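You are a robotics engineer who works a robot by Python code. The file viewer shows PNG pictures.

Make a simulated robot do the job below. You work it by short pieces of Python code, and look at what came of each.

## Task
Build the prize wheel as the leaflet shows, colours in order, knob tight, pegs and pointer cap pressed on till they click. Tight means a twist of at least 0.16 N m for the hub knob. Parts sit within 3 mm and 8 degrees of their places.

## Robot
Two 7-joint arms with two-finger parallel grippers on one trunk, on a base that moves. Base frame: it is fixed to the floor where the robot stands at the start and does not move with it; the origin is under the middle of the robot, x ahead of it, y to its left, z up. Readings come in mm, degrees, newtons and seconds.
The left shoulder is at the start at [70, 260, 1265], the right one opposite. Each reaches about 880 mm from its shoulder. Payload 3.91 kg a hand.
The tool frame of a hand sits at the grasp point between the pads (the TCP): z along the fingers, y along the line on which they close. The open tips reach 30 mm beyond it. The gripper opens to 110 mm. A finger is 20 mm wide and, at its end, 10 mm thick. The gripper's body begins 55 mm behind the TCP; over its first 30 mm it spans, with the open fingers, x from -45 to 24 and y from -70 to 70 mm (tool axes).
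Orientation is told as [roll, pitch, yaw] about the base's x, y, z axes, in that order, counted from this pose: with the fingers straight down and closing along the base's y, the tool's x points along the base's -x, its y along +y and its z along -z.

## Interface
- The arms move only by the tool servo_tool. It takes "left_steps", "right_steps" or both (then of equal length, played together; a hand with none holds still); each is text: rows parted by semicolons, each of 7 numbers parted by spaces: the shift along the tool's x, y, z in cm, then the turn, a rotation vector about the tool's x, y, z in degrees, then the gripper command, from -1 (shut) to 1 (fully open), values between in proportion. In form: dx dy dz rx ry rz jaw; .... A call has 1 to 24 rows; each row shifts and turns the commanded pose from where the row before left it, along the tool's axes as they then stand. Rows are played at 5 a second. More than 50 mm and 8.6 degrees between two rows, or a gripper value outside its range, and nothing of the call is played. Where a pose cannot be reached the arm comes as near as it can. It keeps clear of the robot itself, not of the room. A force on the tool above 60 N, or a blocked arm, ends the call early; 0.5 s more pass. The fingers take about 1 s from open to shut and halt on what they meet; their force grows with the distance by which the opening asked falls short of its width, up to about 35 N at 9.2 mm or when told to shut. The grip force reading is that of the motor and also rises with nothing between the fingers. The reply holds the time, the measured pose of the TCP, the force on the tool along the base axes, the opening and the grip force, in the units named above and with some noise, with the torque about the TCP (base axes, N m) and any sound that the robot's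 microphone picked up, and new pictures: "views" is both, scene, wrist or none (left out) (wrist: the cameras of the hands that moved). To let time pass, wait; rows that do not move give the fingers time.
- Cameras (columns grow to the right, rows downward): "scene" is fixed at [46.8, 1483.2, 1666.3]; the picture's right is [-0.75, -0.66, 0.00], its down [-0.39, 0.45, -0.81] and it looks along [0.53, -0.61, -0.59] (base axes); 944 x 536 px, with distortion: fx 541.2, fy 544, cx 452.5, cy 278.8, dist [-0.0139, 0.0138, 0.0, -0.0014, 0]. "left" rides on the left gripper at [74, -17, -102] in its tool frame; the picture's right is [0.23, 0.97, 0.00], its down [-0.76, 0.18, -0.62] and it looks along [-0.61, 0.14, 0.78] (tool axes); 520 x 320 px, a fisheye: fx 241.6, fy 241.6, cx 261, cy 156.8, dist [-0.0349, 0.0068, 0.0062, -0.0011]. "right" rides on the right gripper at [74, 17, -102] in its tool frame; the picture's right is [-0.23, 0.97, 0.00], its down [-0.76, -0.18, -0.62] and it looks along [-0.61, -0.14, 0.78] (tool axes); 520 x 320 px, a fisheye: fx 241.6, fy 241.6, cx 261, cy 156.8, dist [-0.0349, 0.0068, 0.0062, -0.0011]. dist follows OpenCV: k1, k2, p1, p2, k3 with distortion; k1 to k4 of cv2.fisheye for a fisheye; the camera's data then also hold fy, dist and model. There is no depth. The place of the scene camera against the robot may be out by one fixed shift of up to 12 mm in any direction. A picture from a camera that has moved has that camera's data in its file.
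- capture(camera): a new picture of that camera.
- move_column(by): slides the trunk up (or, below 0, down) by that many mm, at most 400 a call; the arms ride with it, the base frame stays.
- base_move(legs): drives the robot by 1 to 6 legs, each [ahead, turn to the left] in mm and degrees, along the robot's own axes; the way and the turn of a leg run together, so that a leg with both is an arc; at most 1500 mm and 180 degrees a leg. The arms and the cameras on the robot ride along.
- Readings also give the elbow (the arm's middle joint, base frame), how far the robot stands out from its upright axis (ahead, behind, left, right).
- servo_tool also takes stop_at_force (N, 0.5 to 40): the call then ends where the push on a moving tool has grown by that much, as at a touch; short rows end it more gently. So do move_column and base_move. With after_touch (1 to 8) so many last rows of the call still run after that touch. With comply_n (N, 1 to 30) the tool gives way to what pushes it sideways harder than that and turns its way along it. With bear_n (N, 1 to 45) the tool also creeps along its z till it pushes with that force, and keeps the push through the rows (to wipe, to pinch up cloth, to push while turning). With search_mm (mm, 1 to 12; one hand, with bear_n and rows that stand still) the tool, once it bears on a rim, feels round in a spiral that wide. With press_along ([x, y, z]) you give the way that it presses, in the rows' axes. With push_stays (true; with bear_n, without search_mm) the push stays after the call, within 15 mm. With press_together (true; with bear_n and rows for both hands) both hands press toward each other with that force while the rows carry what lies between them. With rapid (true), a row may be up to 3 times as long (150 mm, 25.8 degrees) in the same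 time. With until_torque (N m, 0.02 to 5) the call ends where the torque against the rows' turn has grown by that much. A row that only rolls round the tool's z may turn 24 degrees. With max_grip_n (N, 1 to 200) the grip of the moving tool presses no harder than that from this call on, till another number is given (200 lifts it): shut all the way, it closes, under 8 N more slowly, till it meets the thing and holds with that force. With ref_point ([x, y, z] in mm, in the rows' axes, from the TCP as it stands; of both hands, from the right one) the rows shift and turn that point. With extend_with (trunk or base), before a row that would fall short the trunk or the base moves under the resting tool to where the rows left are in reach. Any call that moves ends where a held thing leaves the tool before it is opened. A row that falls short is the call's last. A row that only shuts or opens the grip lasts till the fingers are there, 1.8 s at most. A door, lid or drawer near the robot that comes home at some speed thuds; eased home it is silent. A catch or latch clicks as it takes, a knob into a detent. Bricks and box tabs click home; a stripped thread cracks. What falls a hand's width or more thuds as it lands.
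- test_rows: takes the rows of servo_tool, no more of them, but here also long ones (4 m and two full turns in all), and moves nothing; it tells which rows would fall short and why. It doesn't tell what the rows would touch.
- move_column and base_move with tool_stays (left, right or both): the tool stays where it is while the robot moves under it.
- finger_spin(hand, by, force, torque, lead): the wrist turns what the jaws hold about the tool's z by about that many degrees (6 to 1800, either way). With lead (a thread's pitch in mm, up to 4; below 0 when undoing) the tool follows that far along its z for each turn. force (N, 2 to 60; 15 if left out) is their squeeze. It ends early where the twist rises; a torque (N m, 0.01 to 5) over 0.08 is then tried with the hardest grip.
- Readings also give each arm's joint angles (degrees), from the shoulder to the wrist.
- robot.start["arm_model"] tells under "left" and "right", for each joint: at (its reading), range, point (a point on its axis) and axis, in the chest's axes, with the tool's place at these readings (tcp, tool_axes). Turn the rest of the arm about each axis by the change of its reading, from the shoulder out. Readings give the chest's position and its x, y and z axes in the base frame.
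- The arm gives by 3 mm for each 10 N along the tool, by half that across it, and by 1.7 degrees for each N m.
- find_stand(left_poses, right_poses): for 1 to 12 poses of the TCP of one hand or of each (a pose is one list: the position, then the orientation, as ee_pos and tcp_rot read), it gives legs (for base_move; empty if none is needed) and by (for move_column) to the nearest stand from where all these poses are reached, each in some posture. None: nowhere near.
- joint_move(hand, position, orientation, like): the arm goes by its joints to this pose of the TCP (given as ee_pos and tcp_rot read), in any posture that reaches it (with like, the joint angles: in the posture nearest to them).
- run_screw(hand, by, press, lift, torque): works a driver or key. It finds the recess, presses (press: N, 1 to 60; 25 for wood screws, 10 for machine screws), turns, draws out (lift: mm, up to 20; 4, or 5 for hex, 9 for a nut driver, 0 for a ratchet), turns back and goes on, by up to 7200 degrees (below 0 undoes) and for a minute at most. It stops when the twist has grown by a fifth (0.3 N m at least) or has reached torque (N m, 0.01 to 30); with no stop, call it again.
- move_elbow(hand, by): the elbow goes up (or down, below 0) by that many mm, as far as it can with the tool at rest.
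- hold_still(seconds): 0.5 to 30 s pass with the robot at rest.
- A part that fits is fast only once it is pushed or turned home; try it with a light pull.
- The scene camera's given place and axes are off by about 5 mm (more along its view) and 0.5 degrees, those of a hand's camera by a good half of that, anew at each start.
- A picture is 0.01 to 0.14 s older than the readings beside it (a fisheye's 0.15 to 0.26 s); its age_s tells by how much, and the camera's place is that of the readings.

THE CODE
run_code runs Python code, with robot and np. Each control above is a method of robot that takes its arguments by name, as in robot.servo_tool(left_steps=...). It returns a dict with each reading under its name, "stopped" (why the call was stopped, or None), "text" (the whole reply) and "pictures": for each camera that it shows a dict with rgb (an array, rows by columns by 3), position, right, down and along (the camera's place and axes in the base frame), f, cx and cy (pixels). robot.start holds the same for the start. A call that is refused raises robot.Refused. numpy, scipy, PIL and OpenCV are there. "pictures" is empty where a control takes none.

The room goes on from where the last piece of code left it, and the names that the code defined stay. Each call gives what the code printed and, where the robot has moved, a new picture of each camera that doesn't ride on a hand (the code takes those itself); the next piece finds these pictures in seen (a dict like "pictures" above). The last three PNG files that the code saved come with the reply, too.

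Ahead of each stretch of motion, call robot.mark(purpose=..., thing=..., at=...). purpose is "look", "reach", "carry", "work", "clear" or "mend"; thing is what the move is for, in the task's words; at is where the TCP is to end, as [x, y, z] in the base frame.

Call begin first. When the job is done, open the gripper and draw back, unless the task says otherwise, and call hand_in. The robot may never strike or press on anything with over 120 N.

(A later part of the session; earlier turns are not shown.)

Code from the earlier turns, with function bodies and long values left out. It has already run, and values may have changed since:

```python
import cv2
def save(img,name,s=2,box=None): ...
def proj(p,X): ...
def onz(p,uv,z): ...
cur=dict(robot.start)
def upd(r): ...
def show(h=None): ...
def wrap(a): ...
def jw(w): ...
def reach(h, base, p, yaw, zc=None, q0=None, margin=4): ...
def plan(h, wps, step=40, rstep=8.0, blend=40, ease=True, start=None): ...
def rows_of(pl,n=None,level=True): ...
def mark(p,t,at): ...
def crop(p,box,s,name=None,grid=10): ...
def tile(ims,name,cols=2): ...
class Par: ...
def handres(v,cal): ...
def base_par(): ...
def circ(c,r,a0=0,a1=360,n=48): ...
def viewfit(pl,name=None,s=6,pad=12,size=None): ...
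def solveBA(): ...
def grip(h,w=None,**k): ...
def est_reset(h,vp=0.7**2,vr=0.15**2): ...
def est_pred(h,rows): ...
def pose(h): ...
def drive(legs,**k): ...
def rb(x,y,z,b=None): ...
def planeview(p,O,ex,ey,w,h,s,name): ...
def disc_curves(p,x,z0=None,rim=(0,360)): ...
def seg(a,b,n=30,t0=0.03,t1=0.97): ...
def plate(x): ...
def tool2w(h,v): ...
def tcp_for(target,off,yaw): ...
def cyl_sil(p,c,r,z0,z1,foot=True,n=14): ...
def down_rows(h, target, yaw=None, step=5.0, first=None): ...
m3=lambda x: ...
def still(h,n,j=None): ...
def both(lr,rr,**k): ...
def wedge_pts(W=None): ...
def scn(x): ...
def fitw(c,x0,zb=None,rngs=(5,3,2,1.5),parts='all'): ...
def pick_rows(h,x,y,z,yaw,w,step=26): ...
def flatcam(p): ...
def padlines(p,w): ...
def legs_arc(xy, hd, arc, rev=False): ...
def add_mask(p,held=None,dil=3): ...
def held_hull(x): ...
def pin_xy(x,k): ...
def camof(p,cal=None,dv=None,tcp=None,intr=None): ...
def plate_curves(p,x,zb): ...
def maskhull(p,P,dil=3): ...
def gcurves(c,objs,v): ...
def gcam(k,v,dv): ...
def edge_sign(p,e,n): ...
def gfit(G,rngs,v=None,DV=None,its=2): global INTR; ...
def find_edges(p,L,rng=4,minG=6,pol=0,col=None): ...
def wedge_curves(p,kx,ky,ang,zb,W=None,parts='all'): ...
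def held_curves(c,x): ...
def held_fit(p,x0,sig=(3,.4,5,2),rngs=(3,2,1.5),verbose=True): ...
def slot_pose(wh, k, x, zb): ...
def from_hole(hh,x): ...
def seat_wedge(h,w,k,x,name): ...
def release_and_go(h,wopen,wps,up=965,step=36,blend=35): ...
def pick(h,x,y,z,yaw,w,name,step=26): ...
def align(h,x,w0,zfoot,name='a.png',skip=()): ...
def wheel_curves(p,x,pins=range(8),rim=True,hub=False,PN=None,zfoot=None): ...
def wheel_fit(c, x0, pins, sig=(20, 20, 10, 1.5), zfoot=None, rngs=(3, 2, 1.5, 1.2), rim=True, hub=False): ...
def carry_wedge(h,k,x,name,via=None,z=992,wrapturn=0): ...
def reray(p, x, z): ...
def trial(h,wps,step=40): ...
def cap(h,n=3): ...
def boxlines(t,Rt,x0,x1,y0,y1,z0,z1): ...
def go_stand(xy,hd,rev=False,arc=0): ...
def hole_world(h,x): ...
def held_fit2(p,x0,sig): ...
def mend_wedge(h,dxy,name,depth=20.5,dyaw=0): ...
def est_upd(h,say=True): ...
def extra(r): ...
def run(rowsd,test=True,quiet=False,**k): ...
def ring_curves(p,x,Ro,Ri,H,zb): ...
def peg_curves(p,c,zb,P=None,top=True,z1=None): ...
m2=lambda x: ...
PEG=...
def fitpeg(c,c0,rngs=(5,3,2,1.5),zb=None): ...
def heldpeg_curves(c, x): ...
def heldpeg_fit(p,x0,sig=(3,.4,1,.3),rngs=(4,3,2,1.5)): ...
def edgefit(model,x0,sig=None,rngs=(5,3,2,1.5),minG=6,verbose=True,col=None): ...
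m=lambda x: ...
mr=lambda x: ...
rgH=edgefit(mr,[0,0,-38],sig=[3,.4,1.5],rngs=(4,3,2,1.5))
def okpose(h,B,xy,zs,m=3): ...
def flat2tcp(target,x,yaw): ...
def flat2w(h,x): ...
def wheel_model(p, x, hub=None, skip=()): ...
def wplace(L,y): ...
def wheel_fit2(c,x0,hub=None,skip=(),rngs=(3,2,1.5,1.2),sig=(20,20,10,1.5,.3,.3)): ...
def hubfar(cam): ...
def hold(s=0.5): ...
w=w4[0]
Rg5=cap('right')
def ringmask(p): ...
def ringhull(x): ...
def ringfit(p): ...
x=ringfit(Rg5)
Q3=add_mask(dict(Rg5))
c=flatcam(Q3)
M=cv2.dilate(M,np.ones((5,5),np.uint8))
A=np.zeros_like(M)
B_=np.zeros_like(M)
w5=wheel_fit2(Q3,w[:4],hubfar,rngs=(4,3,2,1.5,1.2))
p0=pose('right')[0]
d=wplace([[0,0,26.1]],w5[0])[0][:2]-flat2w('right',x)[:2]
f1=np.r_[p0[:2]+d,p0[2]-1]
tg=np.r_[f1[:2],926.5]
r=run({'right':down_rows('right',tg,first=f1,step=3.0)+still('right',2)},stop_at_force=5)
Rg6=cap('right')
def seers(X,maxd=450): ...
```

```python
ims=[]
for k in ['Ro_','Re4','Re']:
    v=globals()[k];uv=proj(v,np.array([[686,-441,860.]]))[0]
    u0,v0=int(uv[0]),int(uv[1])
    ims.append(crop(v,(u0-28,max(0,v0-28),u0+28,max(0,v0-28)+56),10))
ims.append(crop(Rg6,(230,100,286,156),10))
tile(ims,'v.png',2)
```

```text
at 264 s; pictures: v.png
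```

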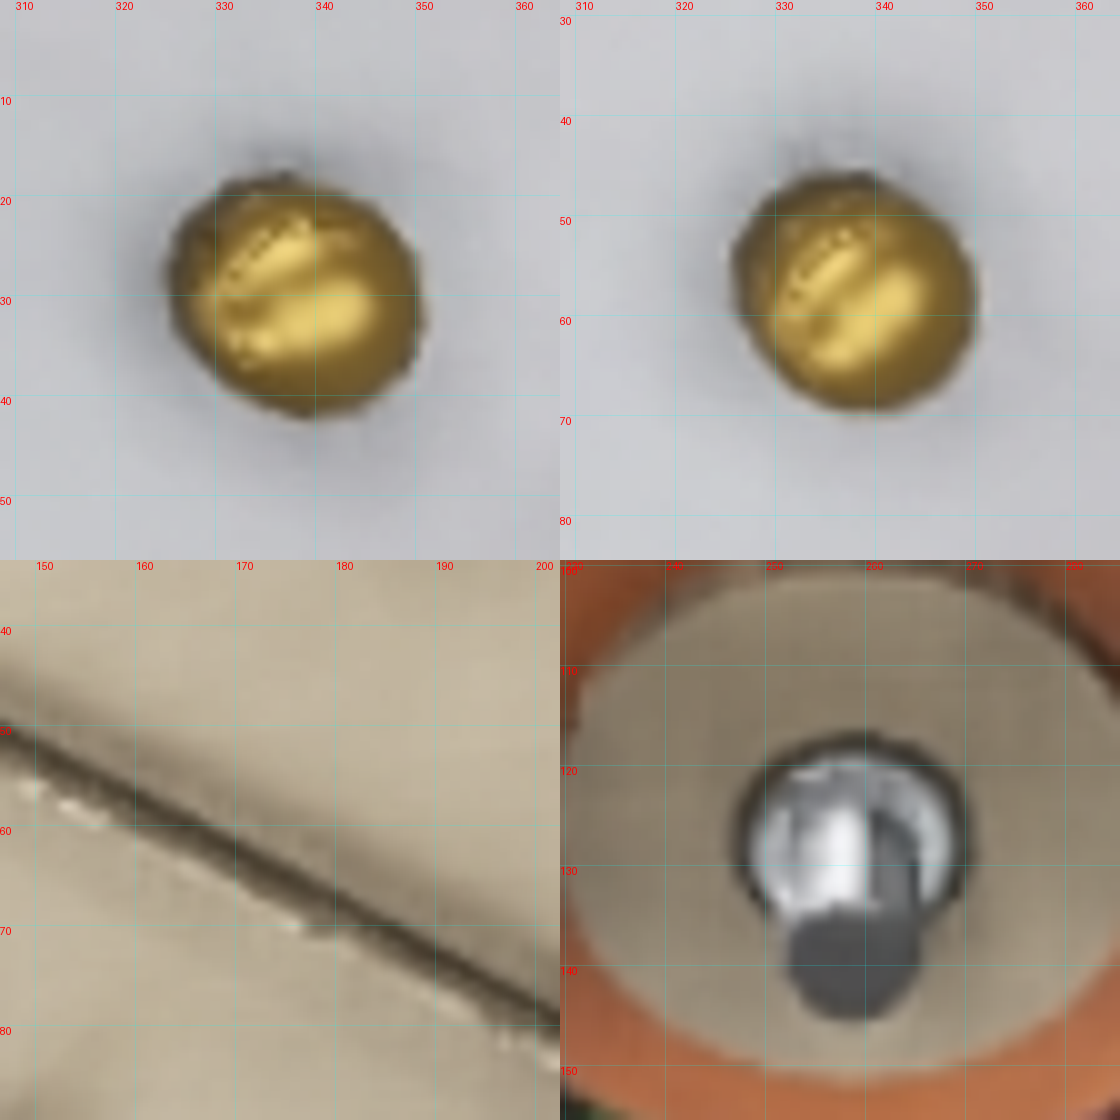

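```python
Q6=add_mask(dict(Rg6))
def hubtop(cam):
    a=np.degrees(np.arctan2(cam[1],cam[0]));return [circ([0,0,26.1],17.95,a+100,a+260,24),circ([0,0,26.1],7.25,a-80,a+80,10)]
w6=wheel_fit2(Q6,w5[0][:4],hubtop,rngs=(4,3,2,1.5,1.2))
print('ring underside',flat2w('right',ringfit(Rg6)),'wedge top',w6[0][3]+6.3)
c0=wplace([[0,0,26.1]],w6[0])[0]
for z in (917,919,921,923,925): print(z,onz(Rg6,(258.7,139.3),z))
print(c0)
```

```text
fit [ 718.71 -121.66    4.43  882.41   -0.09   -0.09] n 128 med|res| 0.17 px
fit [ -1.3    0.18 -37.61] n 65 med|res| 0.15 px
ring underside [ 717.79 -121.34  889.09] wedge top 888.7076176923377
917 [[ 716.44 -120.19  917.  ]]
919 [[ 717.61 -120.93  919.  ]]
921 [[ 718.78 -121.68  921.  ]]
923 [[ 719.94 -122.42  923.  ]]
925 [[ 721.11 -123.16  925.  ]]
[ 718.67 -121.62  908.51]
at 264 s; pictures: none, as the robot has not moved
```

```python
B=cur['robot x, y, heading']
for yaw in (230,250,270,300,330,340):
    print(yaw,[ (lambda r_:(r_[0] if isinstance(r_,tuple) else r_))(reach('right',B,p,yaw)) for p in ([686,-441,885],[686,-441,960],[719,-121,945],[719,-121,990])])
```

```text
230 [True, True, True, True]
250 [True, True, True, True]
270 [True, True, True, True]
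300 [True, True, True, True]
330 [True, True, True, True]
340 [True, True, True, True]
at 264 s; pictures: none, as the robot has not moved
```

```python
mark('clear','ring',[719,-121,985])
p0=pose('right')[0]
grip('right',60.5,quiet=True)
show('right')
pl=plan('right',[([p0[0],p0[1],955],161.3,jw(60.5)),([p0[0]-2,p0[1]-20,992],168,jw(58)),([690,-400,992],240,jw(50)),([686,-441,935],250,jw(50))],step=36,blend=30)
rows=rows_of(pl);print(len(rows))
mark('reach','hub knob',[686,-441,935])
r=run({'right':rows+still('right',1,jw(50))})
hold()
Rk=cap('right');save(Rk['rgb'],'v.png',s=2)
```

```text
innov right [-0.7 -0.4 -0.2] [-0.1   0.19 -0.19]
right p [718.3, -122.3, 926.5] rot [0.2, -0.2, 161.1] F [0.0, 0.4, 0.1] T [0.0, 0.0, -0.01] w 60.8 0.1 q [97, -11, -118, 77, -63, 13, 39]
  t 265.2 base [258.8, -347.2, 21.6] chest z 1260.2 stopped None
14
  innov right [ 0.4 -1.   0. ] [ 0.03  0.09 -0.1 ]
right p [686.4, -442.0, 935.0] rot [-0.1, 0.0, -110.1] F [-0.4, -0.1, -0.7] T [0.02, 0.02, -0.01] w 50.7 0.1 q [102, 33, -126, 136, -62, -12, -41]
  t 268.6 base [258.8, -347.3, 21.6] chest z 1259.9 stopped None
at 269 s; pictures: scene, v.png
```

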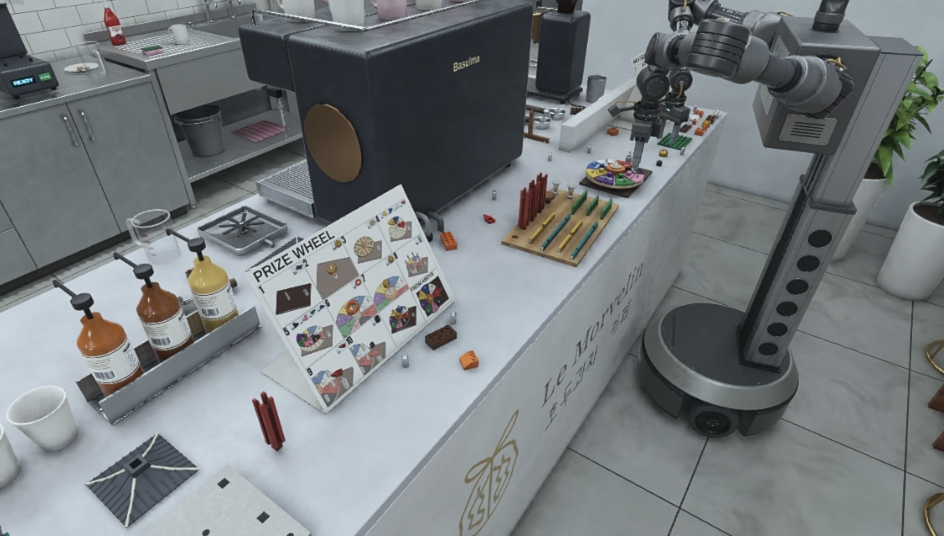

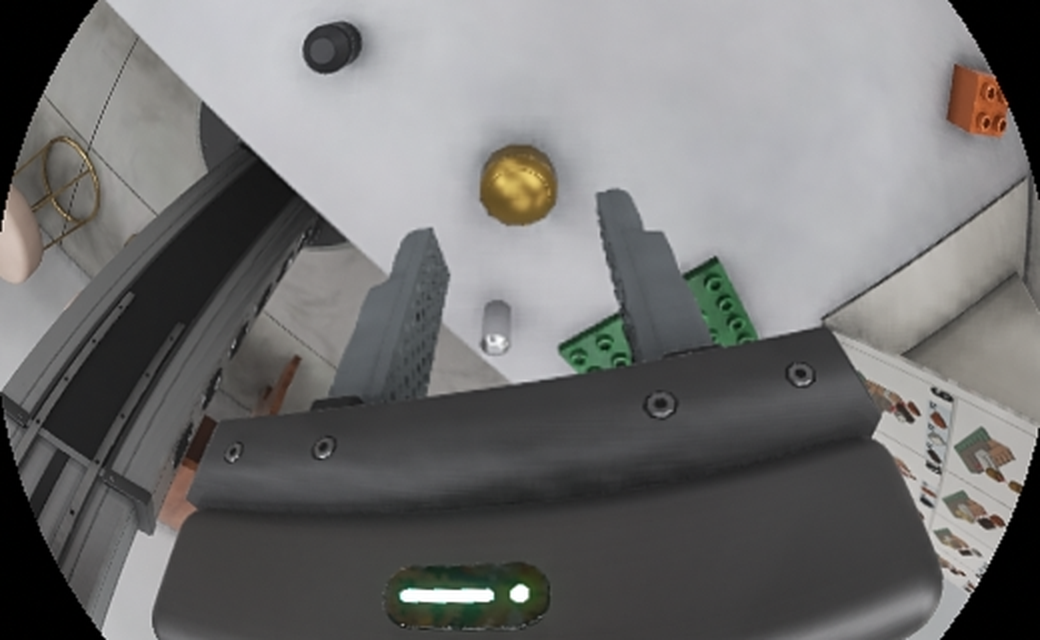

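```python
Rk=cap('right',8)
tile([crop(Rk,(230,63,290,123),12),crop(Rk,(140,0,195,45),12)],'v.png',2)
```

```text
at 269 s; pictures: v.png
```

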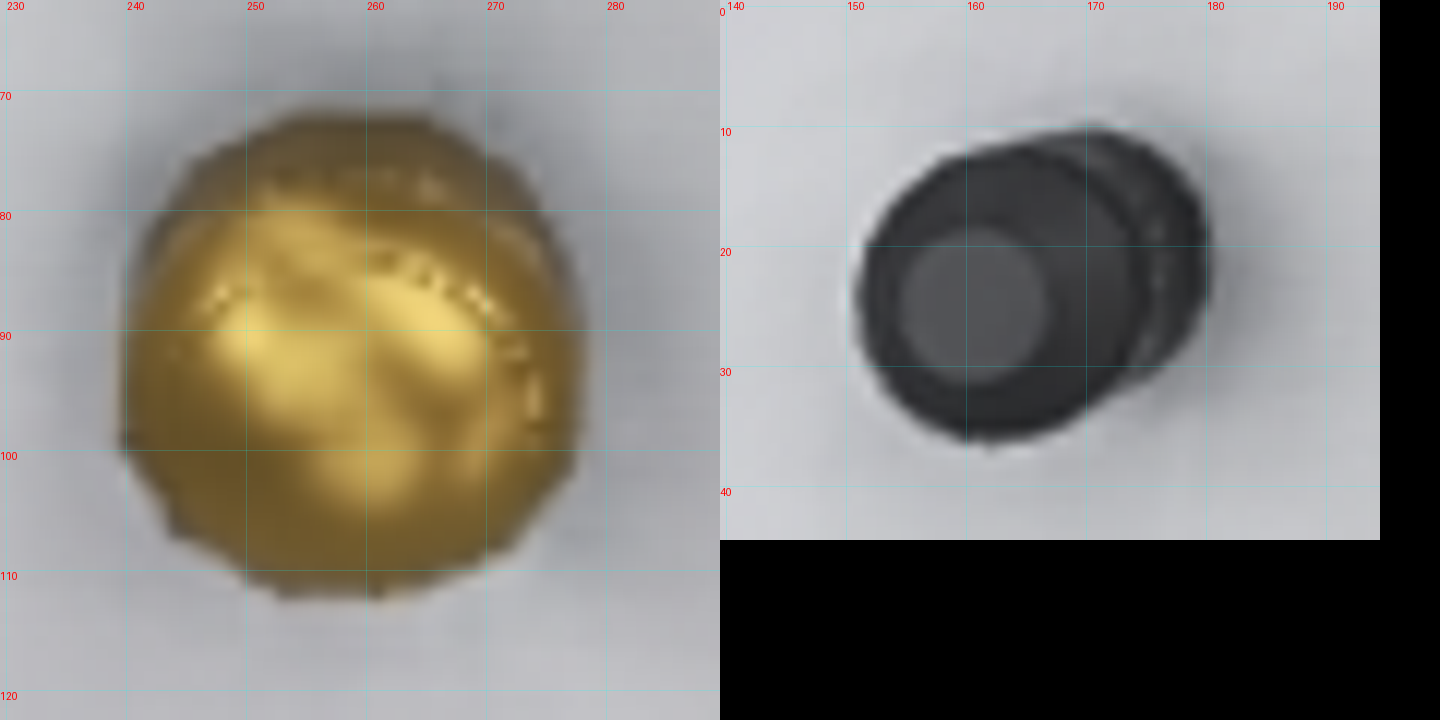

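```python
from scipy.optimize import least_squares
def knob_curves(p,x,zb):
    # x,y,R,H,phase : a 12-sided prism
    v=p['position'][:2]-np.array(x[:2]);a=np.degrees(np.arctan2(v[1],v[0]));out=[]
    for k in range(12):
        a0=x[4]+30*k;a1=a0+30;m=wrap(KPH+30*k+15-a)
        P=lambda an,z:np.array([x[0]+x[2]*np.cos(np.radians(an)),x[1]+x[2]*np.sin(np.radians(an)),z])
        if abs(m)<75: out.append((p,seg(P(a0,zb),P(a1,zb),5,.15,.85)))
        if abs(m)>100: out.append((p,seg(P(a0,zb+x[3]),P(a1,zb+x[3]),5,.15,.85)))
    return out
for z in (860,864,868):
    V=np.array([onz(Rk,u,z)[0] for u in [(239.5,99.5),(243.5,107),(252,112.3),(262,112.3),(271.5,108.5),(277.3,101.5)]])
    s=least_squares(lambda c:np.hypot(*(V[:,:2]-c[:2]).T)-c[2],[686,-441,15]).x
    print(z,s,np.degrees(np.arctan2(V[:,1]-s[1],V[:,0]-s[0])))
V=np.array([onz(Rk,u,848)[0] for u in [(241,83),(245.5,75.5),(255,71.7),(264.5,72),(272,76),(276,83)]])
s=least_squares(lambda c:np.hypot(*(V[:,:2]-c[:2]).T)-c[2],[686,-441,15]).x
print(848,s,np.degrees(np.arctan2(V[:,1]-s[1],V[:,0]-s[0])))
```

```text
860 [ 682.62 -445.37   16.02] [ 159.17 -173.34 -142.65 -112.47  -80.63  -51.76]
864 [ 683.64 -443.88   15.66] [ 159.17 -173.34 -142.65 -112.47  -80.63  -51.76]
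868 [ 684.66 -442.38   15.3 ] [ 159.17 -173.34 -142.65 -112.47  -80.63  -51.76]
848 [ 683.46 -443.95   15.56] [128.43  99.51  67.68  38.41  12.07 -14.59]
at 269 s; pictures: none, as the robot has not moved
```

```python
g=fitpeg(add_mask(dict(Rk)),PEG['G']);print('G',g);PEG['G']=g[:2]
print('cap top', [onz(Rk,(160.5,24.8),z)[0].round(1) for z in (868,872,876)], 'cap foot', onz(Rk,(169.5,20.5),848))
ok=pick('right',683.5,-444,883.5,263,42,'hub knob',step=20)
hold()
Rk2=cap('right',6);crop(Rk2,(190,70,330,200),8,'v.png')
```

```text
fit [ 635.07 -498.9 ] n 65 med|res| 0.22 px
G [ 635.07 -498.9 ]
cap top [array([ 659.2, -352.3,  868. ]), array([ 660.8, -352.9,  872. ]), array([ 662.4, -353.6,  876. ])] cap foot [[ 659.36 -351.76  848.  ]]
  innov right [0.8 0.6 0.2] [-0.07  0.21 -0.  ]
  before closing F [-0.2, 0.0, -0.4] p [684.3, -443.4, 883.7]
  innov right [0.6 0.7 0.2] [0.04 0.14 0.1 ]
right p [684.3, -443.2, 883.7] rot [-0.2, 0.0, -96.9] F [-0.8, -0.1, 0.1] T [-0.02, 0.01, 0.01] w 30.5 34.8 q [93, 33, -126, 131, -61, -19, -59]
  t 271.3 base [258.8, -347.2, 21.6] chest z 1261.2 stopped None
at 272 s; pictures: scene, v.png
```

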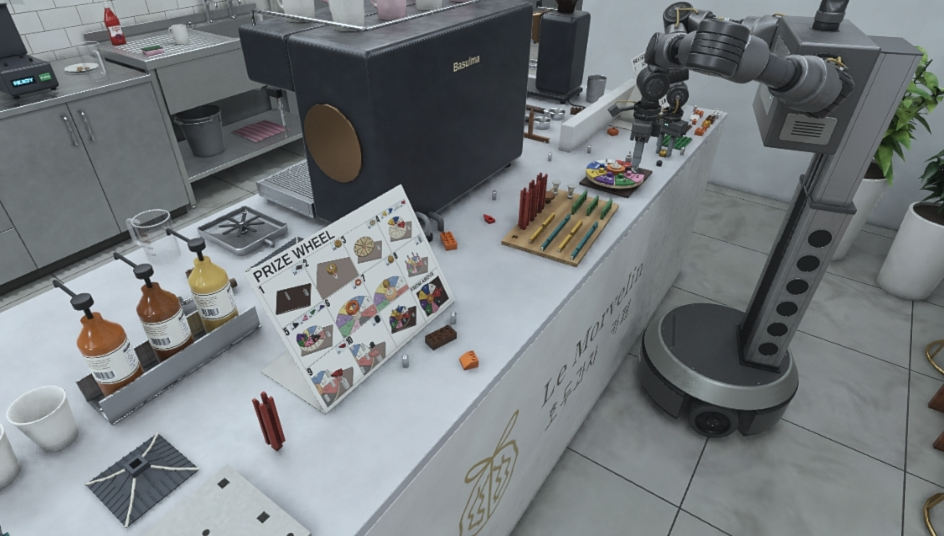

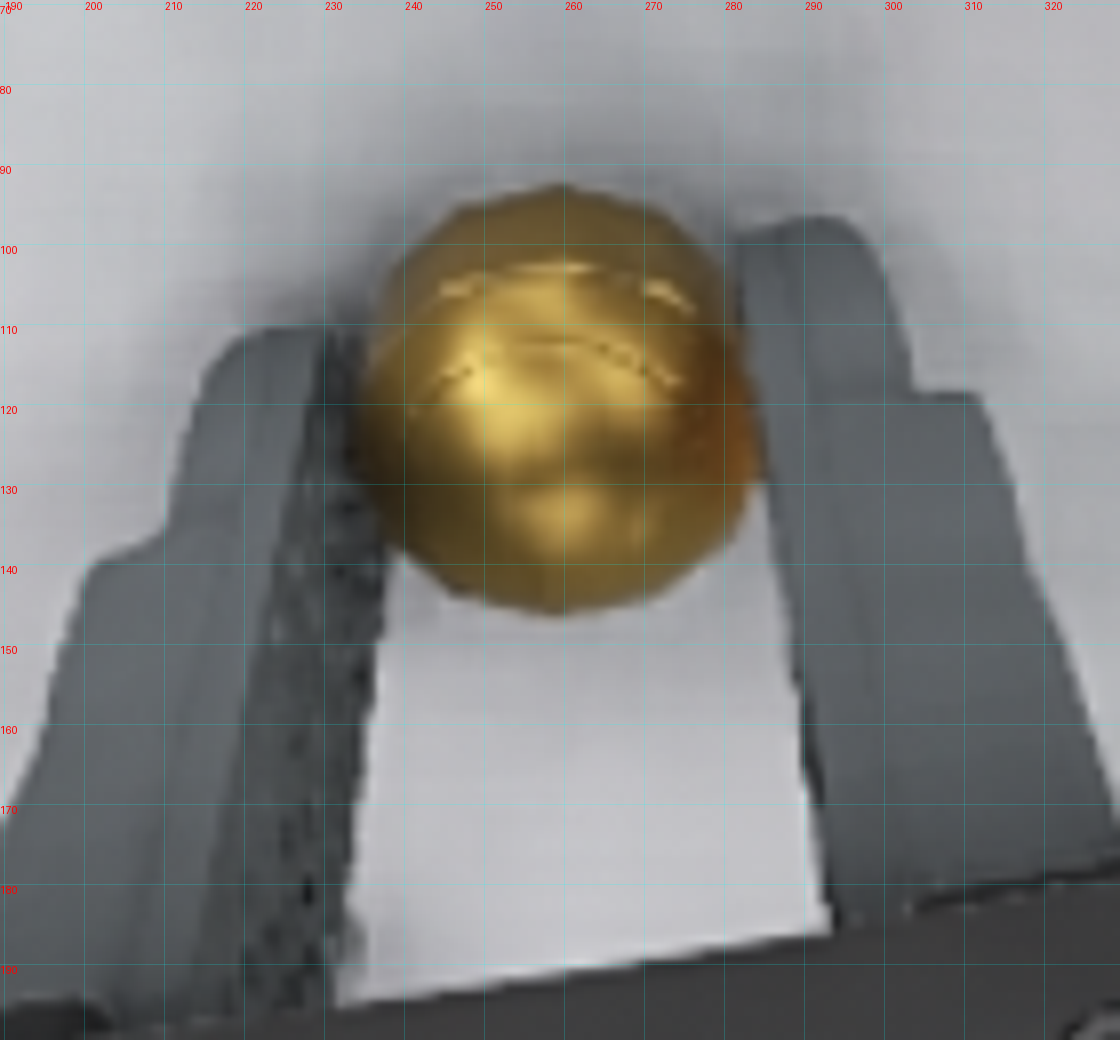

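```python
c=flatcam(add_mask(dict(Rk2)))
KPH=15
zb=848-pose('right')[0][2];print(zb)
xk=edgefit(lambda x:knob_curves(c,x,zb),[0,0,15.6,16,15],sig=(3,3,1,3,10),rngs=(4,3,2,1.5),minG=4)
viewfit(knob_curves(c,xk,zb),'v.png',size=900)
kbH=np.r_[xk[:2],zb]
print(kbH, cur['right_contact_force'])
for yaw in (320,330,340,345,350): print(yaw,reach('right',cur['robot x, y, heading'],[719,-121,945],yaw))
print(cur['right_joint angles'] if 'right_joint angles' in cur else [k for k in cur])
```

```text
-35.58263037426025
fit [-0.78  0.11 15.66 15.21 16.05] n 38 med|res| 0.10 px
[ -0.78   0.11 -35.58] [-1.3, -0.7, 0.9]
320 (True, 534, [511.0, 41.0, -316.0], 'j7=-120', [97, -9, -113, 77, -67, 12, 177])
330 (True, 534, [511.0, 41.0, -316.0], 'j7=-130', [97, -9, -113, 77, -67, 12, 177])
340 (True, 534, [511.0, 41.0, -316.0], 'j7=-140', [97, -9, -113, 77, -67, 12, 177])
345 (True, 534, [511.0, 41.0, -316.0], 'j7=-145', [97, -9, -113, 77, -67, 12, 177])
350 (True, 534, [511.0, 41.0, -316.0], 'j7=-150', [97, -9, -113, 77, -67, 12, 177])
[93.3, 32.9, -125.7, 131.2, -61.4, -19.1, -59.3]
at 272 s; pictures: v.png
```

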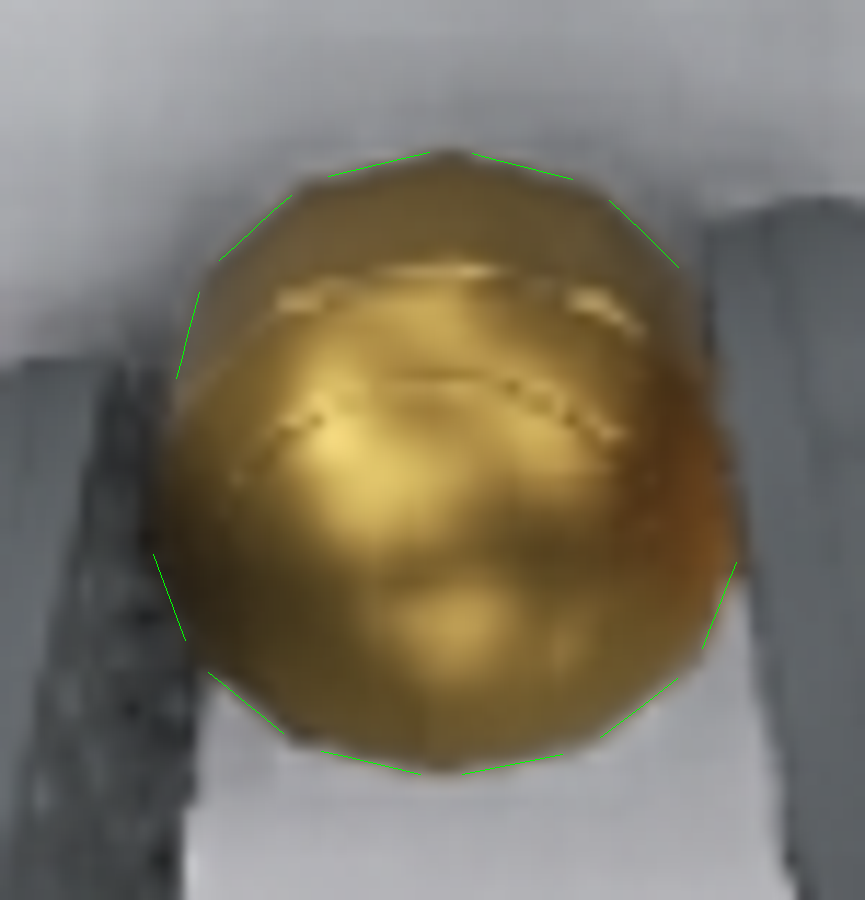

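```python
AX=np.array([718.7,-121.3,920.8])
tg=flat2tcp(AX+[0,0,4.5],kbH,335);print(tg)
p0=pose('right')[0]
mark('carry','hub knob',tg)
pl=plan('right',[([p0[0],p0[1],940],263,None),([p0[0]+5,p0[1]+40,1000],272,None),([tg[0],tg[1]-10,1000],333,None),(tg,335,None)],step=36,blend=35)
rows=rows_of(pl);print(len(rows))
r=run({'right':rows+still('right',1)})
hold()
Rk3=cap('right',6);save(Rk3['rgb'],'v.png',s=2)
```

```text
[ 718.04 -120.87  960.88]
14
  innov right [-0.5 -0.4  1.7] [ 0.14 -0.18 -0.2 ]
right p [717.5, -121.3, 962.6] rot [0.2, -0.1, -25.2] F [0.5, 0.1, -0.3] T [0.03, -0.03, 0.0] w 30.5 34.8 q [103, -12, -121, 80, -58, 18, -130]
  t 275.1 base [258.8, -347.2, 21.6] chest z 1261.5 stopped None
at 276 s; pictures: scene, v.png
```

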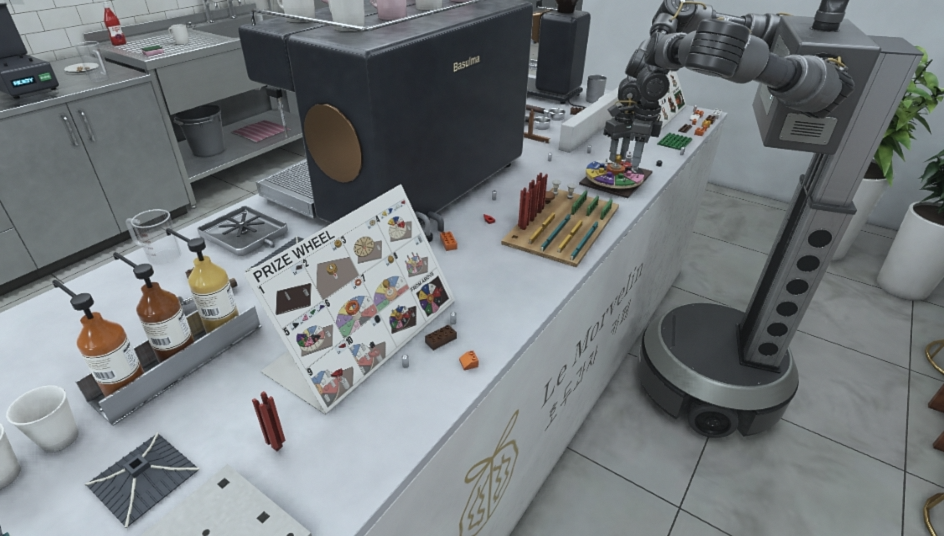

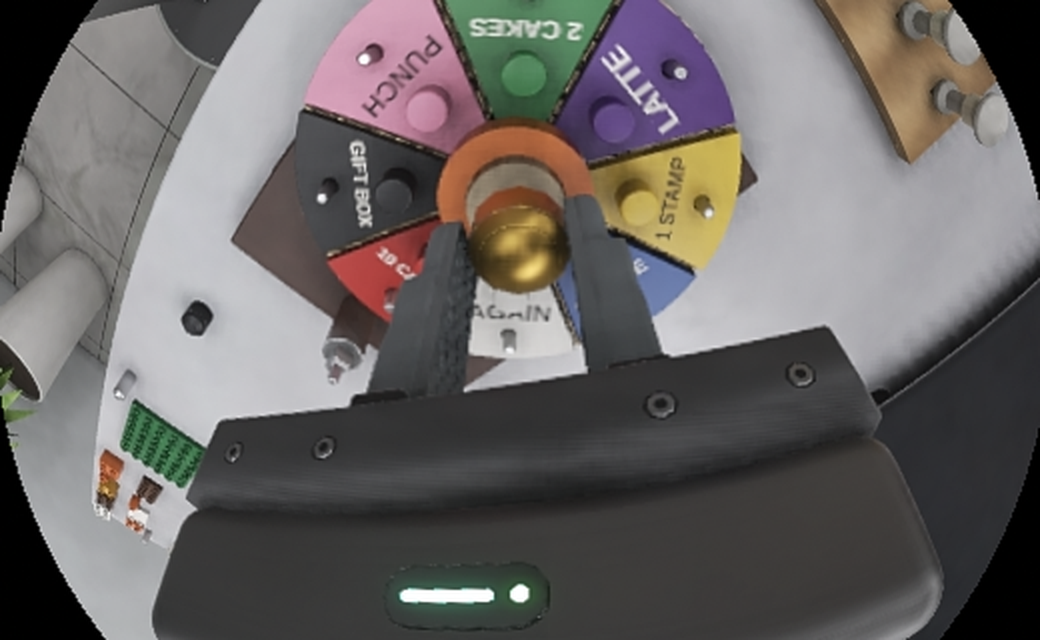

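```python
def knobhull(x): return [np.vstack([circ([x[0],x[1],x[2]],15.7,0,360,24),circ([x[0],x[1],x[2]+16],15.7,0,360,24)])]
c=flatcam(add_mask(dict(Rk3)))
xk=edgefit(lambda x:knob_curves(c,x,kbH[2]),[-.78,.11,15.66,15.2,16],sig=(3,3,.1,.2,10),rngs=(3,2,1.5),minG=4)
Q=add_mask(dict(Rk3),knobhull(kbH))
def hubnear(cam):
    a=np.degrees(np.arctan2(cam[1],cam[0]));return [circ([0,0,26.1],17.95,a-70,a+70,16),circ([0,0,20.4],17.95,a-70,a+70,12),circ([0,0,6.3],29,a-70,a+70,12),circ([0,0,20.4],29,a-70,a+70,12)]
w7=wheel_fit2(Q,[718.7,-121.3,4.4,882.8],hubnear,rngs=(5,4,3,2,1.5,1.2))
viewfit(w7[1],'v.png',size=1300)
ax=wplace([[0,0,38.4]],w7[0])[0];kb=flat2w('right',np.r_[xk[:2],kbH[2]]);print(ax,kb,ax-kb)
```

```text
fit [-0.76  0.19 15.64 15.16 16.4 ] n 39 med|res| 0.10 px
fit [ 718.41 -122.98    4.21  883.01    0.06    0.02] n 166 med|res| 0.27 px
[ 718.42 -123.01  921.41] [ 718.51 -121.48  925.9 ] [-0.09 -1.53 -4.49]
at 276 s; pictures: v.png
```

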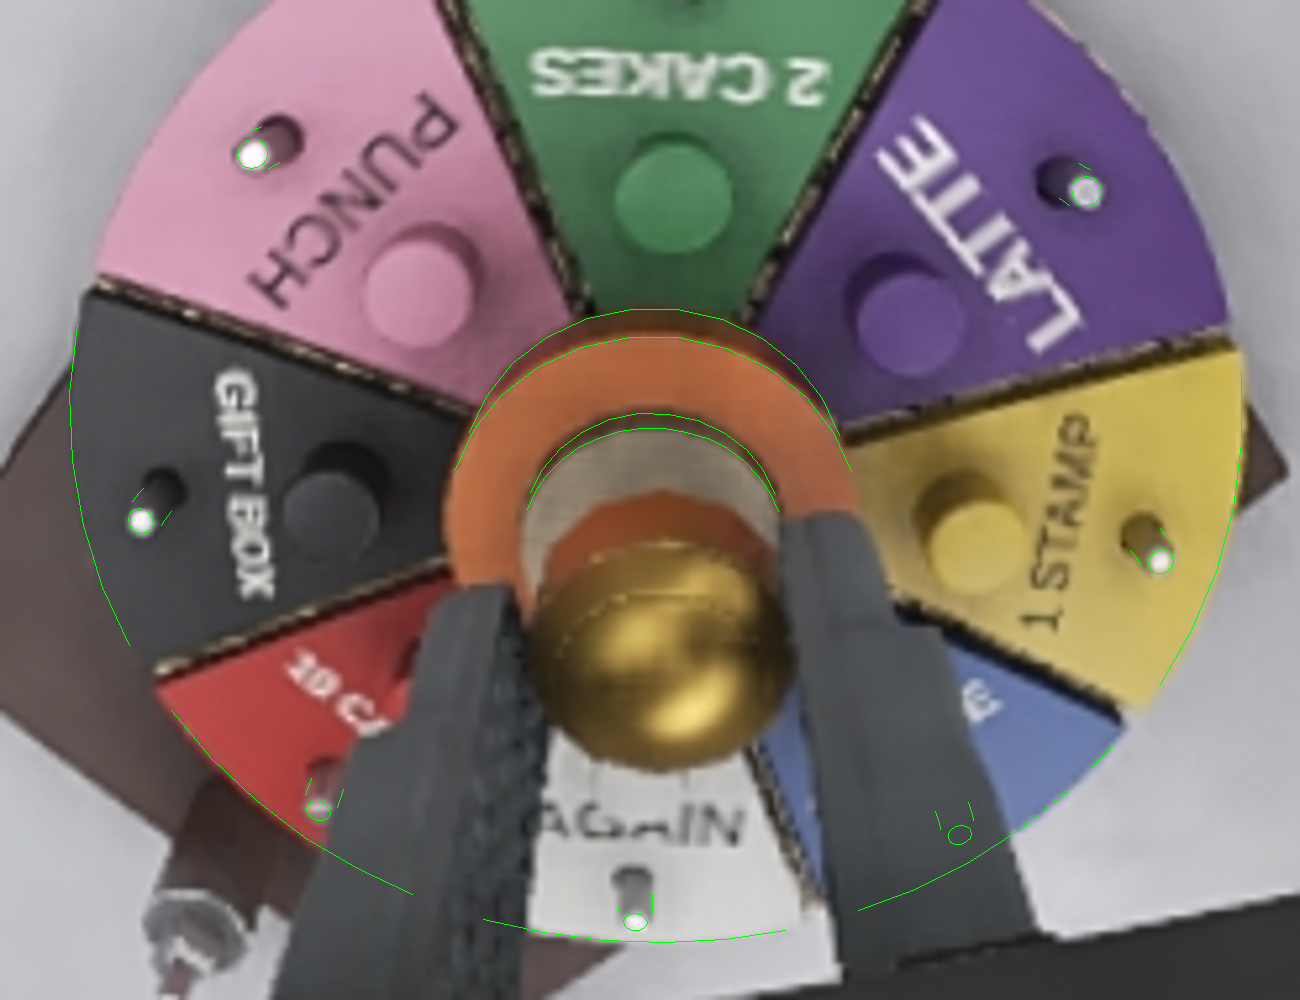

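```python
kbH=np.r_[xk[:2],kbH[2]]
p0=pose('right')[0];d=(ax-kb)
f1=p0+[d[0],d[1],-1.5];tg=np.r_[f1[:2],p0[2]+d[2]-12]
mark('carry','hub knob',tg)
rows=down_rows('right',f1)+still('right',1)
rows+=rows_of(plan('right',[(tg,None,None)],step=2,ease=False,start=(f1,pose('right')[1])),level=False)
print(len(rows))
r=run({'right':rows+still('right',2)},stop_at_force=3)
hold()
Rk4=cap('right',6)
Q=add_mask(dict(Rk4),knobhull(kbH))
w8=wheel_fit2(Q,w7[0][:4],hubnear,rngs=(4,3,2,1.5,1.2))
c=flatcam(add_mask(dict(Rk4)))
xk=edgefit(lambda x:knob_curves(c,x,kbH[2]),[-.78,.11,15.66,15.2,16],sig=(3,3,.1,.2,10),rngs=(3,2,1.5),minG=4)
viewfit(w8[1],'v.png',size=1100)
ax=wplace([[0,0,38.4]],w8[0])[0];kb=flat2w('right',np.r_[xk[:2],kbH[2]]);print(ax,kb,ax-kb,cur['right_contact_force'])
```

```text
11
  innov right [ 0.5 -0.   0. ] [ 0.05 -0.13 -0.21]
right p [718.3, -122.6, 949.9] rot [0.1, -0.1, -25.3] F [2.5, 1.6, -2.0] T [-0.01, 0.03, 0.02] w 30.5 35.3 q [102, -12, -122, 80, -58, 17, -130]
  t 278.0 base [258.8, -347.2, 21.6] chest z 1261.4 stopped stopped in row 9 (right hand): the force on the tool changed by as much as was asked; the commanded pose now lies on the row's line, as far along as the tool got
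fit [ 718.77 -123.07    4.19  882.76    0.01    0.02] n 167 med|res| 0.31 px
fit [-0.67  0.22 15.63 15.15 15.12] n 37 med|res| 0.16 px
[ 718.79 -123.08  921.16] [ 718.53 -123.05  914.32] [ 0.25 -0.03  6.84] [1.6, 1.7, -2.8]
at 278 s; pictures: scene, v.png
```

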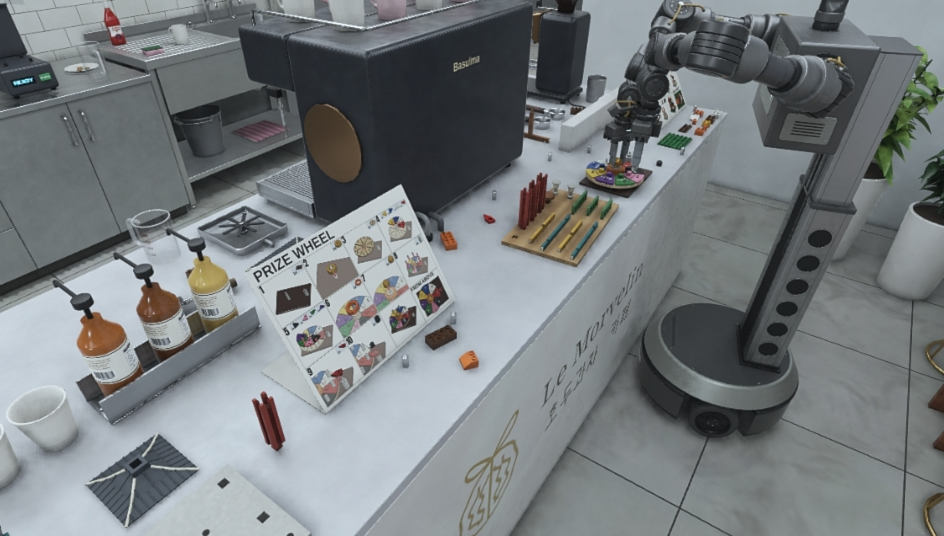

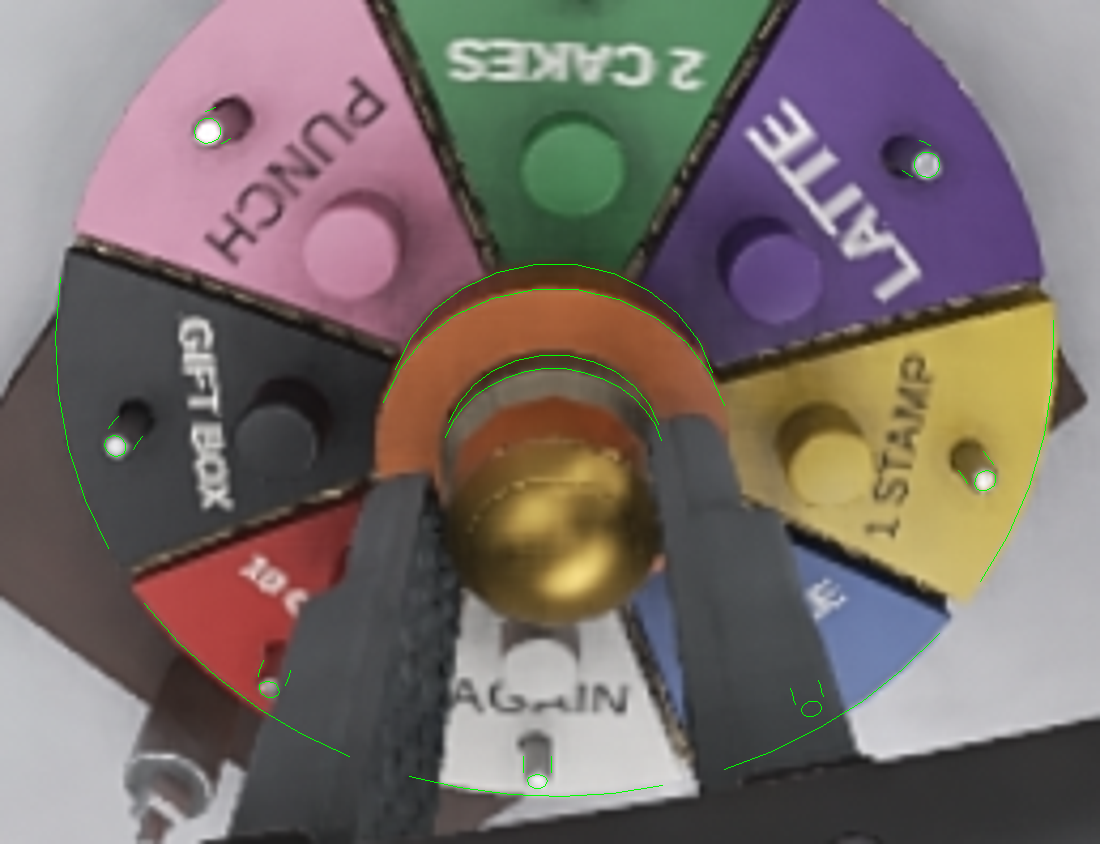

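```python
print(cur["right joints allow a turn about the tool's z of"], cur['right_ft_torque'])
z0=cur['right_ee_pos'][2]
mark('work','hub knob',[718.3,-122.6,946])
rows=[np.r_[0,0,0,0,0,12,-1] for i in range(24)]
r=run({'right':rows},test=False,bear_n=4,until_torque=0.1,ref_point=[-0.7,-0.2,35.6])
print(r['text'][-500:]); print(z0,cur['right_ee_pos'],cur['right_ft_torque'])
```

```text
[310.0, -60.0] [0.0, 0.0, -0.04]
right p [718.9, -122.9, 949.7] rot [0.2, -0.1, 46.7] F [-0.6, 3.6, 4.4] T [-0.07, 0.0, 0.03] w 30.5 34.6 q [87, -7, -94, 72, -85, -2, 144]
  t 283.8 base [258.8, -347.2, 21.6] chest z 1261.4 stopped None
0.0, 0.03]
right_grip_width: 30.5
right_gripper_force: 34.6
right_joint angles: [86.6, -7.4, -94.4, 72.3, -84.9, -2.0, 144.5]
right_elbow: [735.2, -357.9, 1237.4]
right joints allow a turn about the tool's z of: [20.0, -340.0]
trunk travel left (down, up): [-772.0, 168.0]
robot x, y, heading: [258.8, -347.2, 21.6]
stands out: [560.0, 284.0, 570.0, 323.0]
chest position: [259.6, -347.4, 1261.4]
chest axes: [[0.9309, 0.3652, 0.0], [-0.3652, 0.9309, -0.0006], [-0.0002, 0.0006, 1.0]]
stops so far: 1
949.9 [718.9, -122.9, 949.7] [-0.07, 0.0, 0.03]
at 284 s; pictures: scene
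```

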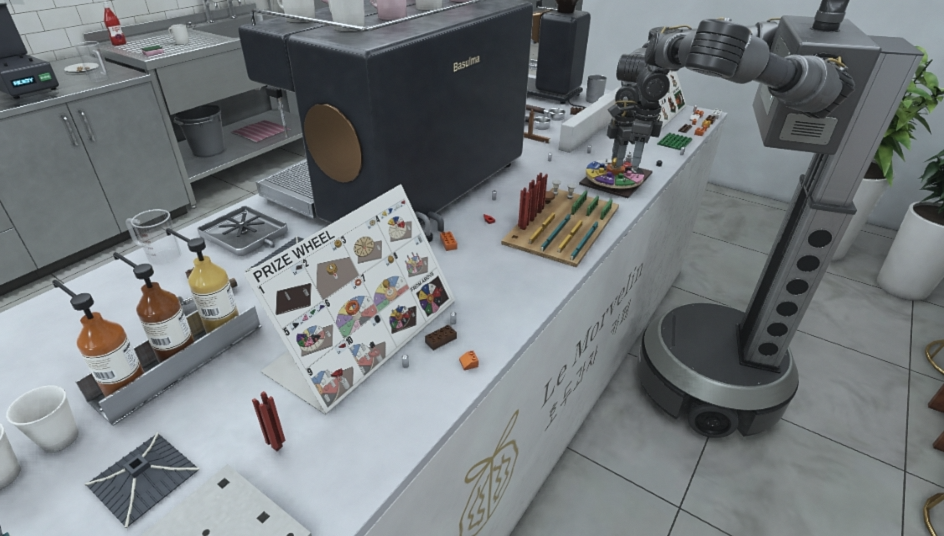

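```python
hold()
Rk5=cap('right',6)
Q=add_mask(dict(Rk5),knobhull(kbH))
w9=wheel_fit2(Q,w8[0][:4],hubnear,rngs=(5,4,3,2,1.5,1.2))
c=flatcam(add_mask(dict(Rk5)))
xk=edgefit(lambda x:knob_curves(c,x,kbH[2]),[-.78,.11,15.66,15.2,16],sig=(3,3,.1,.2,10),rngs=(3,2,1.5),minG=4)
viewfit(w9[1],'v.png',size=1100)
ax=wplace([[0,0,38.4]],w9[0])[0];kb=flat2w('right',np.r_[xk[:2],kbH[2]]);print(ax,kb,ax-kb,cur['right_contact_force'],cur['right_ft_torque'],cur['right_ee_pos'])
```

```text
fit [ 719.65 -122.4     4.3   883.36    0.01    0.14] n 199 med|res| 0.33 px
fit [-0.68  0.14 15.62 15.14 16.77] n 36 med|res| 0.18 px
[ 719.75 -122.4   921.76] [ 719.43 -122.36  914.12] [ 0.32 -0.04  7.64] [1.0, 3.1, 5.0] [0.0, 0.01, -0.02] [718.9, -122.8, 949.7]
at 284 s; pictures: scene, v.png
```

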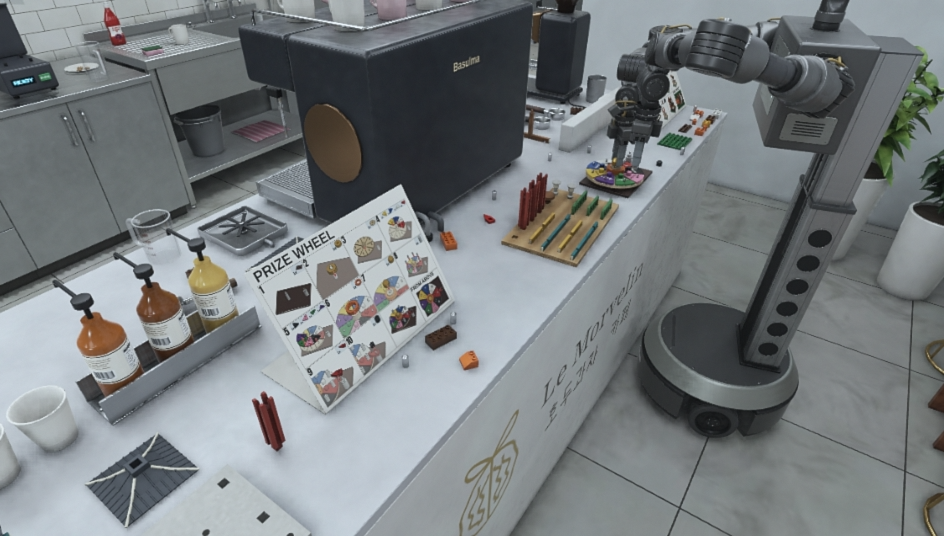

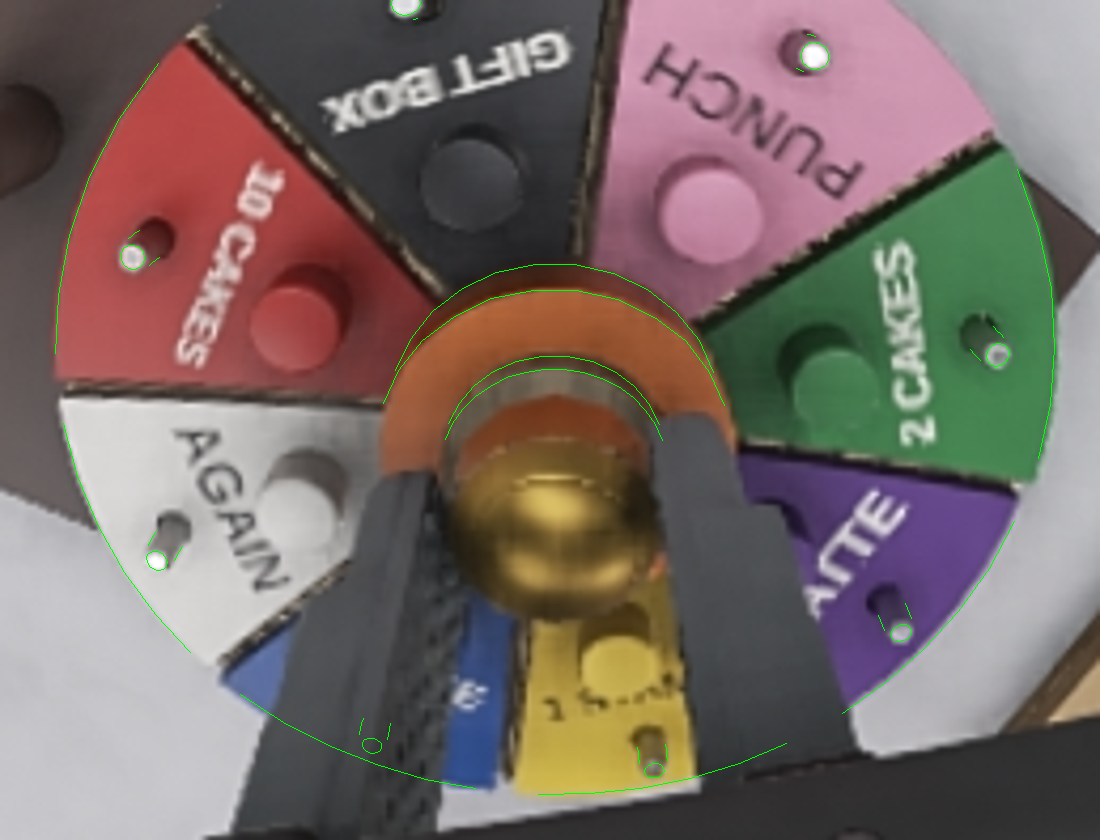

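```python
mark('work','hub knob',[718.9,-122.8,946])
r=upd(robot.finger_spin(hand='right',by=720,force=15,torque=0.22,lead=1.25));extra(r)
t=r['text'];print(t[:200],'...',t[-700:]);show('right')
est_reset('right',1.2**2,.18**2)
```

```text
  > fingers rolled: 720.0
  > strokes: 5
time_s: 332.1
left_ee_pos: [575.9, 84.6, 1059.3]
left_tcp_rot: [-0.1, 0.0, -163.4]
left_contact_force: [0.2, 0.0, 0.0]
left_mean force: [-0.1, 0.01, 0.19]
left_ft_torque: [0.04, -0.01, 0.01]
left_grip ... 3, -72.8, 12.5, -17.3]
left_elbow: [401.0, 236.7, 1386.7]
right_ee_pos: [719.7, -122.4, 947.1]
right_tcp_rot: [0.0, -0.5, 46.3]
right_contact_force: [-0.6, 0.2, 0.0]
right_mean force: [-0.21, 0.01, -0.55]
right_ft_torque: [0.02, -0.03, 0.02]
right_grip_width: 47.8
right_gripper_force: 0.0
right_joint angles: [87.1, -7.5, -95.6, 72.8, -83.8, -1.7, 145.4]
right_elbow: [737.7, -357.0, 1239.4]
trunk travel left (down, up): [-772.0, 168.0]
robot x, y, heading: [258.8, -347.2, 21.6]
stands out: [557.0, 284.0, 570.0, 324.0]
chest position: [260.1, -347.8, 1261.3]
chest axes: [[0.931, 0.3651, -0.0002], [-0.3651, 0.931, -0.0001], [0.0001, 0.0002, 1.0]]
stops so far: 1
fingers rolled: 720.0
strokes: 5
right p [719.7, -122.4, 947.1] rot [0.0, -0.5, 46.3] F [-0.6, 0.2, 0.0] T [0.02, -0.03, 0.02] w 47.8 0.0 q [87, -8, -96, 73, -84, -2, 145]
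  t 332.1 base [258.8, -347.2, 21.6] chest z 1261.3 stopped None
at 332 s; pictures: scene
```

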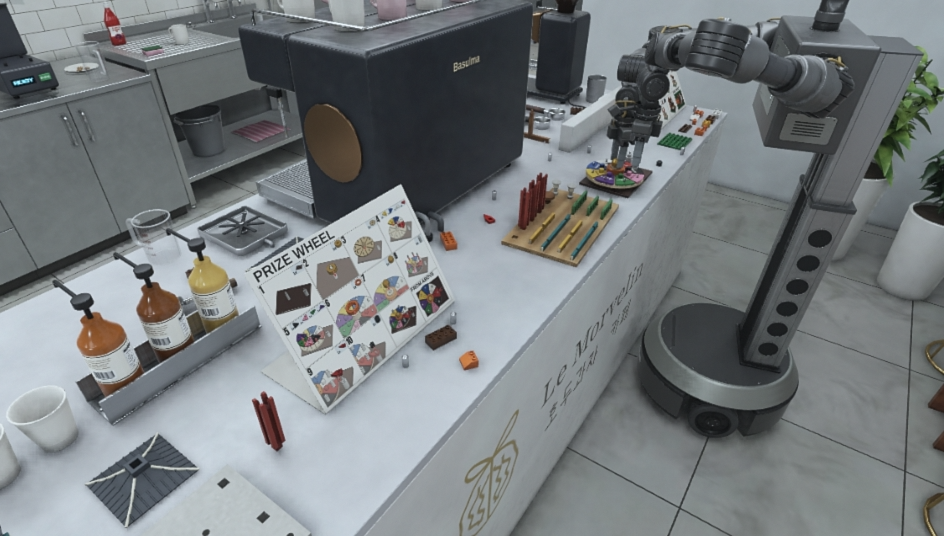

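```python
def knobgap(w0):
    P=cap('right',6)
    Q=add_mask(dict(P),knobhull(kbH))
    wf=wheel_fit2(Q,w0[:4],hubnear,rngs=(5,4,3,2,1.5,1.2))
    w=wf[0];ax=wplace([[0,0,26.1]],w)[0]
    Q2_=add_mask(dict(P),dil=1);best=None
    global KPH
    for ph in (0,10,20):
        KPH=ph
        m=lambda x:knob_curves(Q2_,[ax[0],ax[1],15.64,15.2,x[1]],x[0])
        x=edgefit(m,[ax[2]+2,ph],sig=(3,10),rngs=(3,2,1.5),minG=4)
        best=x
    viewfit(m(best)+wf[1][-4:],'v.png',size=900)
    print('gap',best[0]-ax[2],'TCP over knob underside',pose('right')[0][2]-best[0],'axis-TCP',ax[:2]-pose('right')[0][:2]);return w,P
hold()
wA,Rk6=knobgap(w9[0])
```

```text
fit [ 720.05 -122.06    4.24  882.89    0.05    0.07] n 175 med|res| 0.34 px
fit [910.78   1.74] n 52 med|res| 0.25 px
fit [910.65   2.1 ] n 49 med|res| 0.26 px
fit [910.64  25.96] n 48 med|res| 0.24 px
gap 1.6424651955467198 TCP over knob underside 36.46337077302974 axis-TCP [0.4 0.3]
at 333 s; pictures: scene, v.png
```

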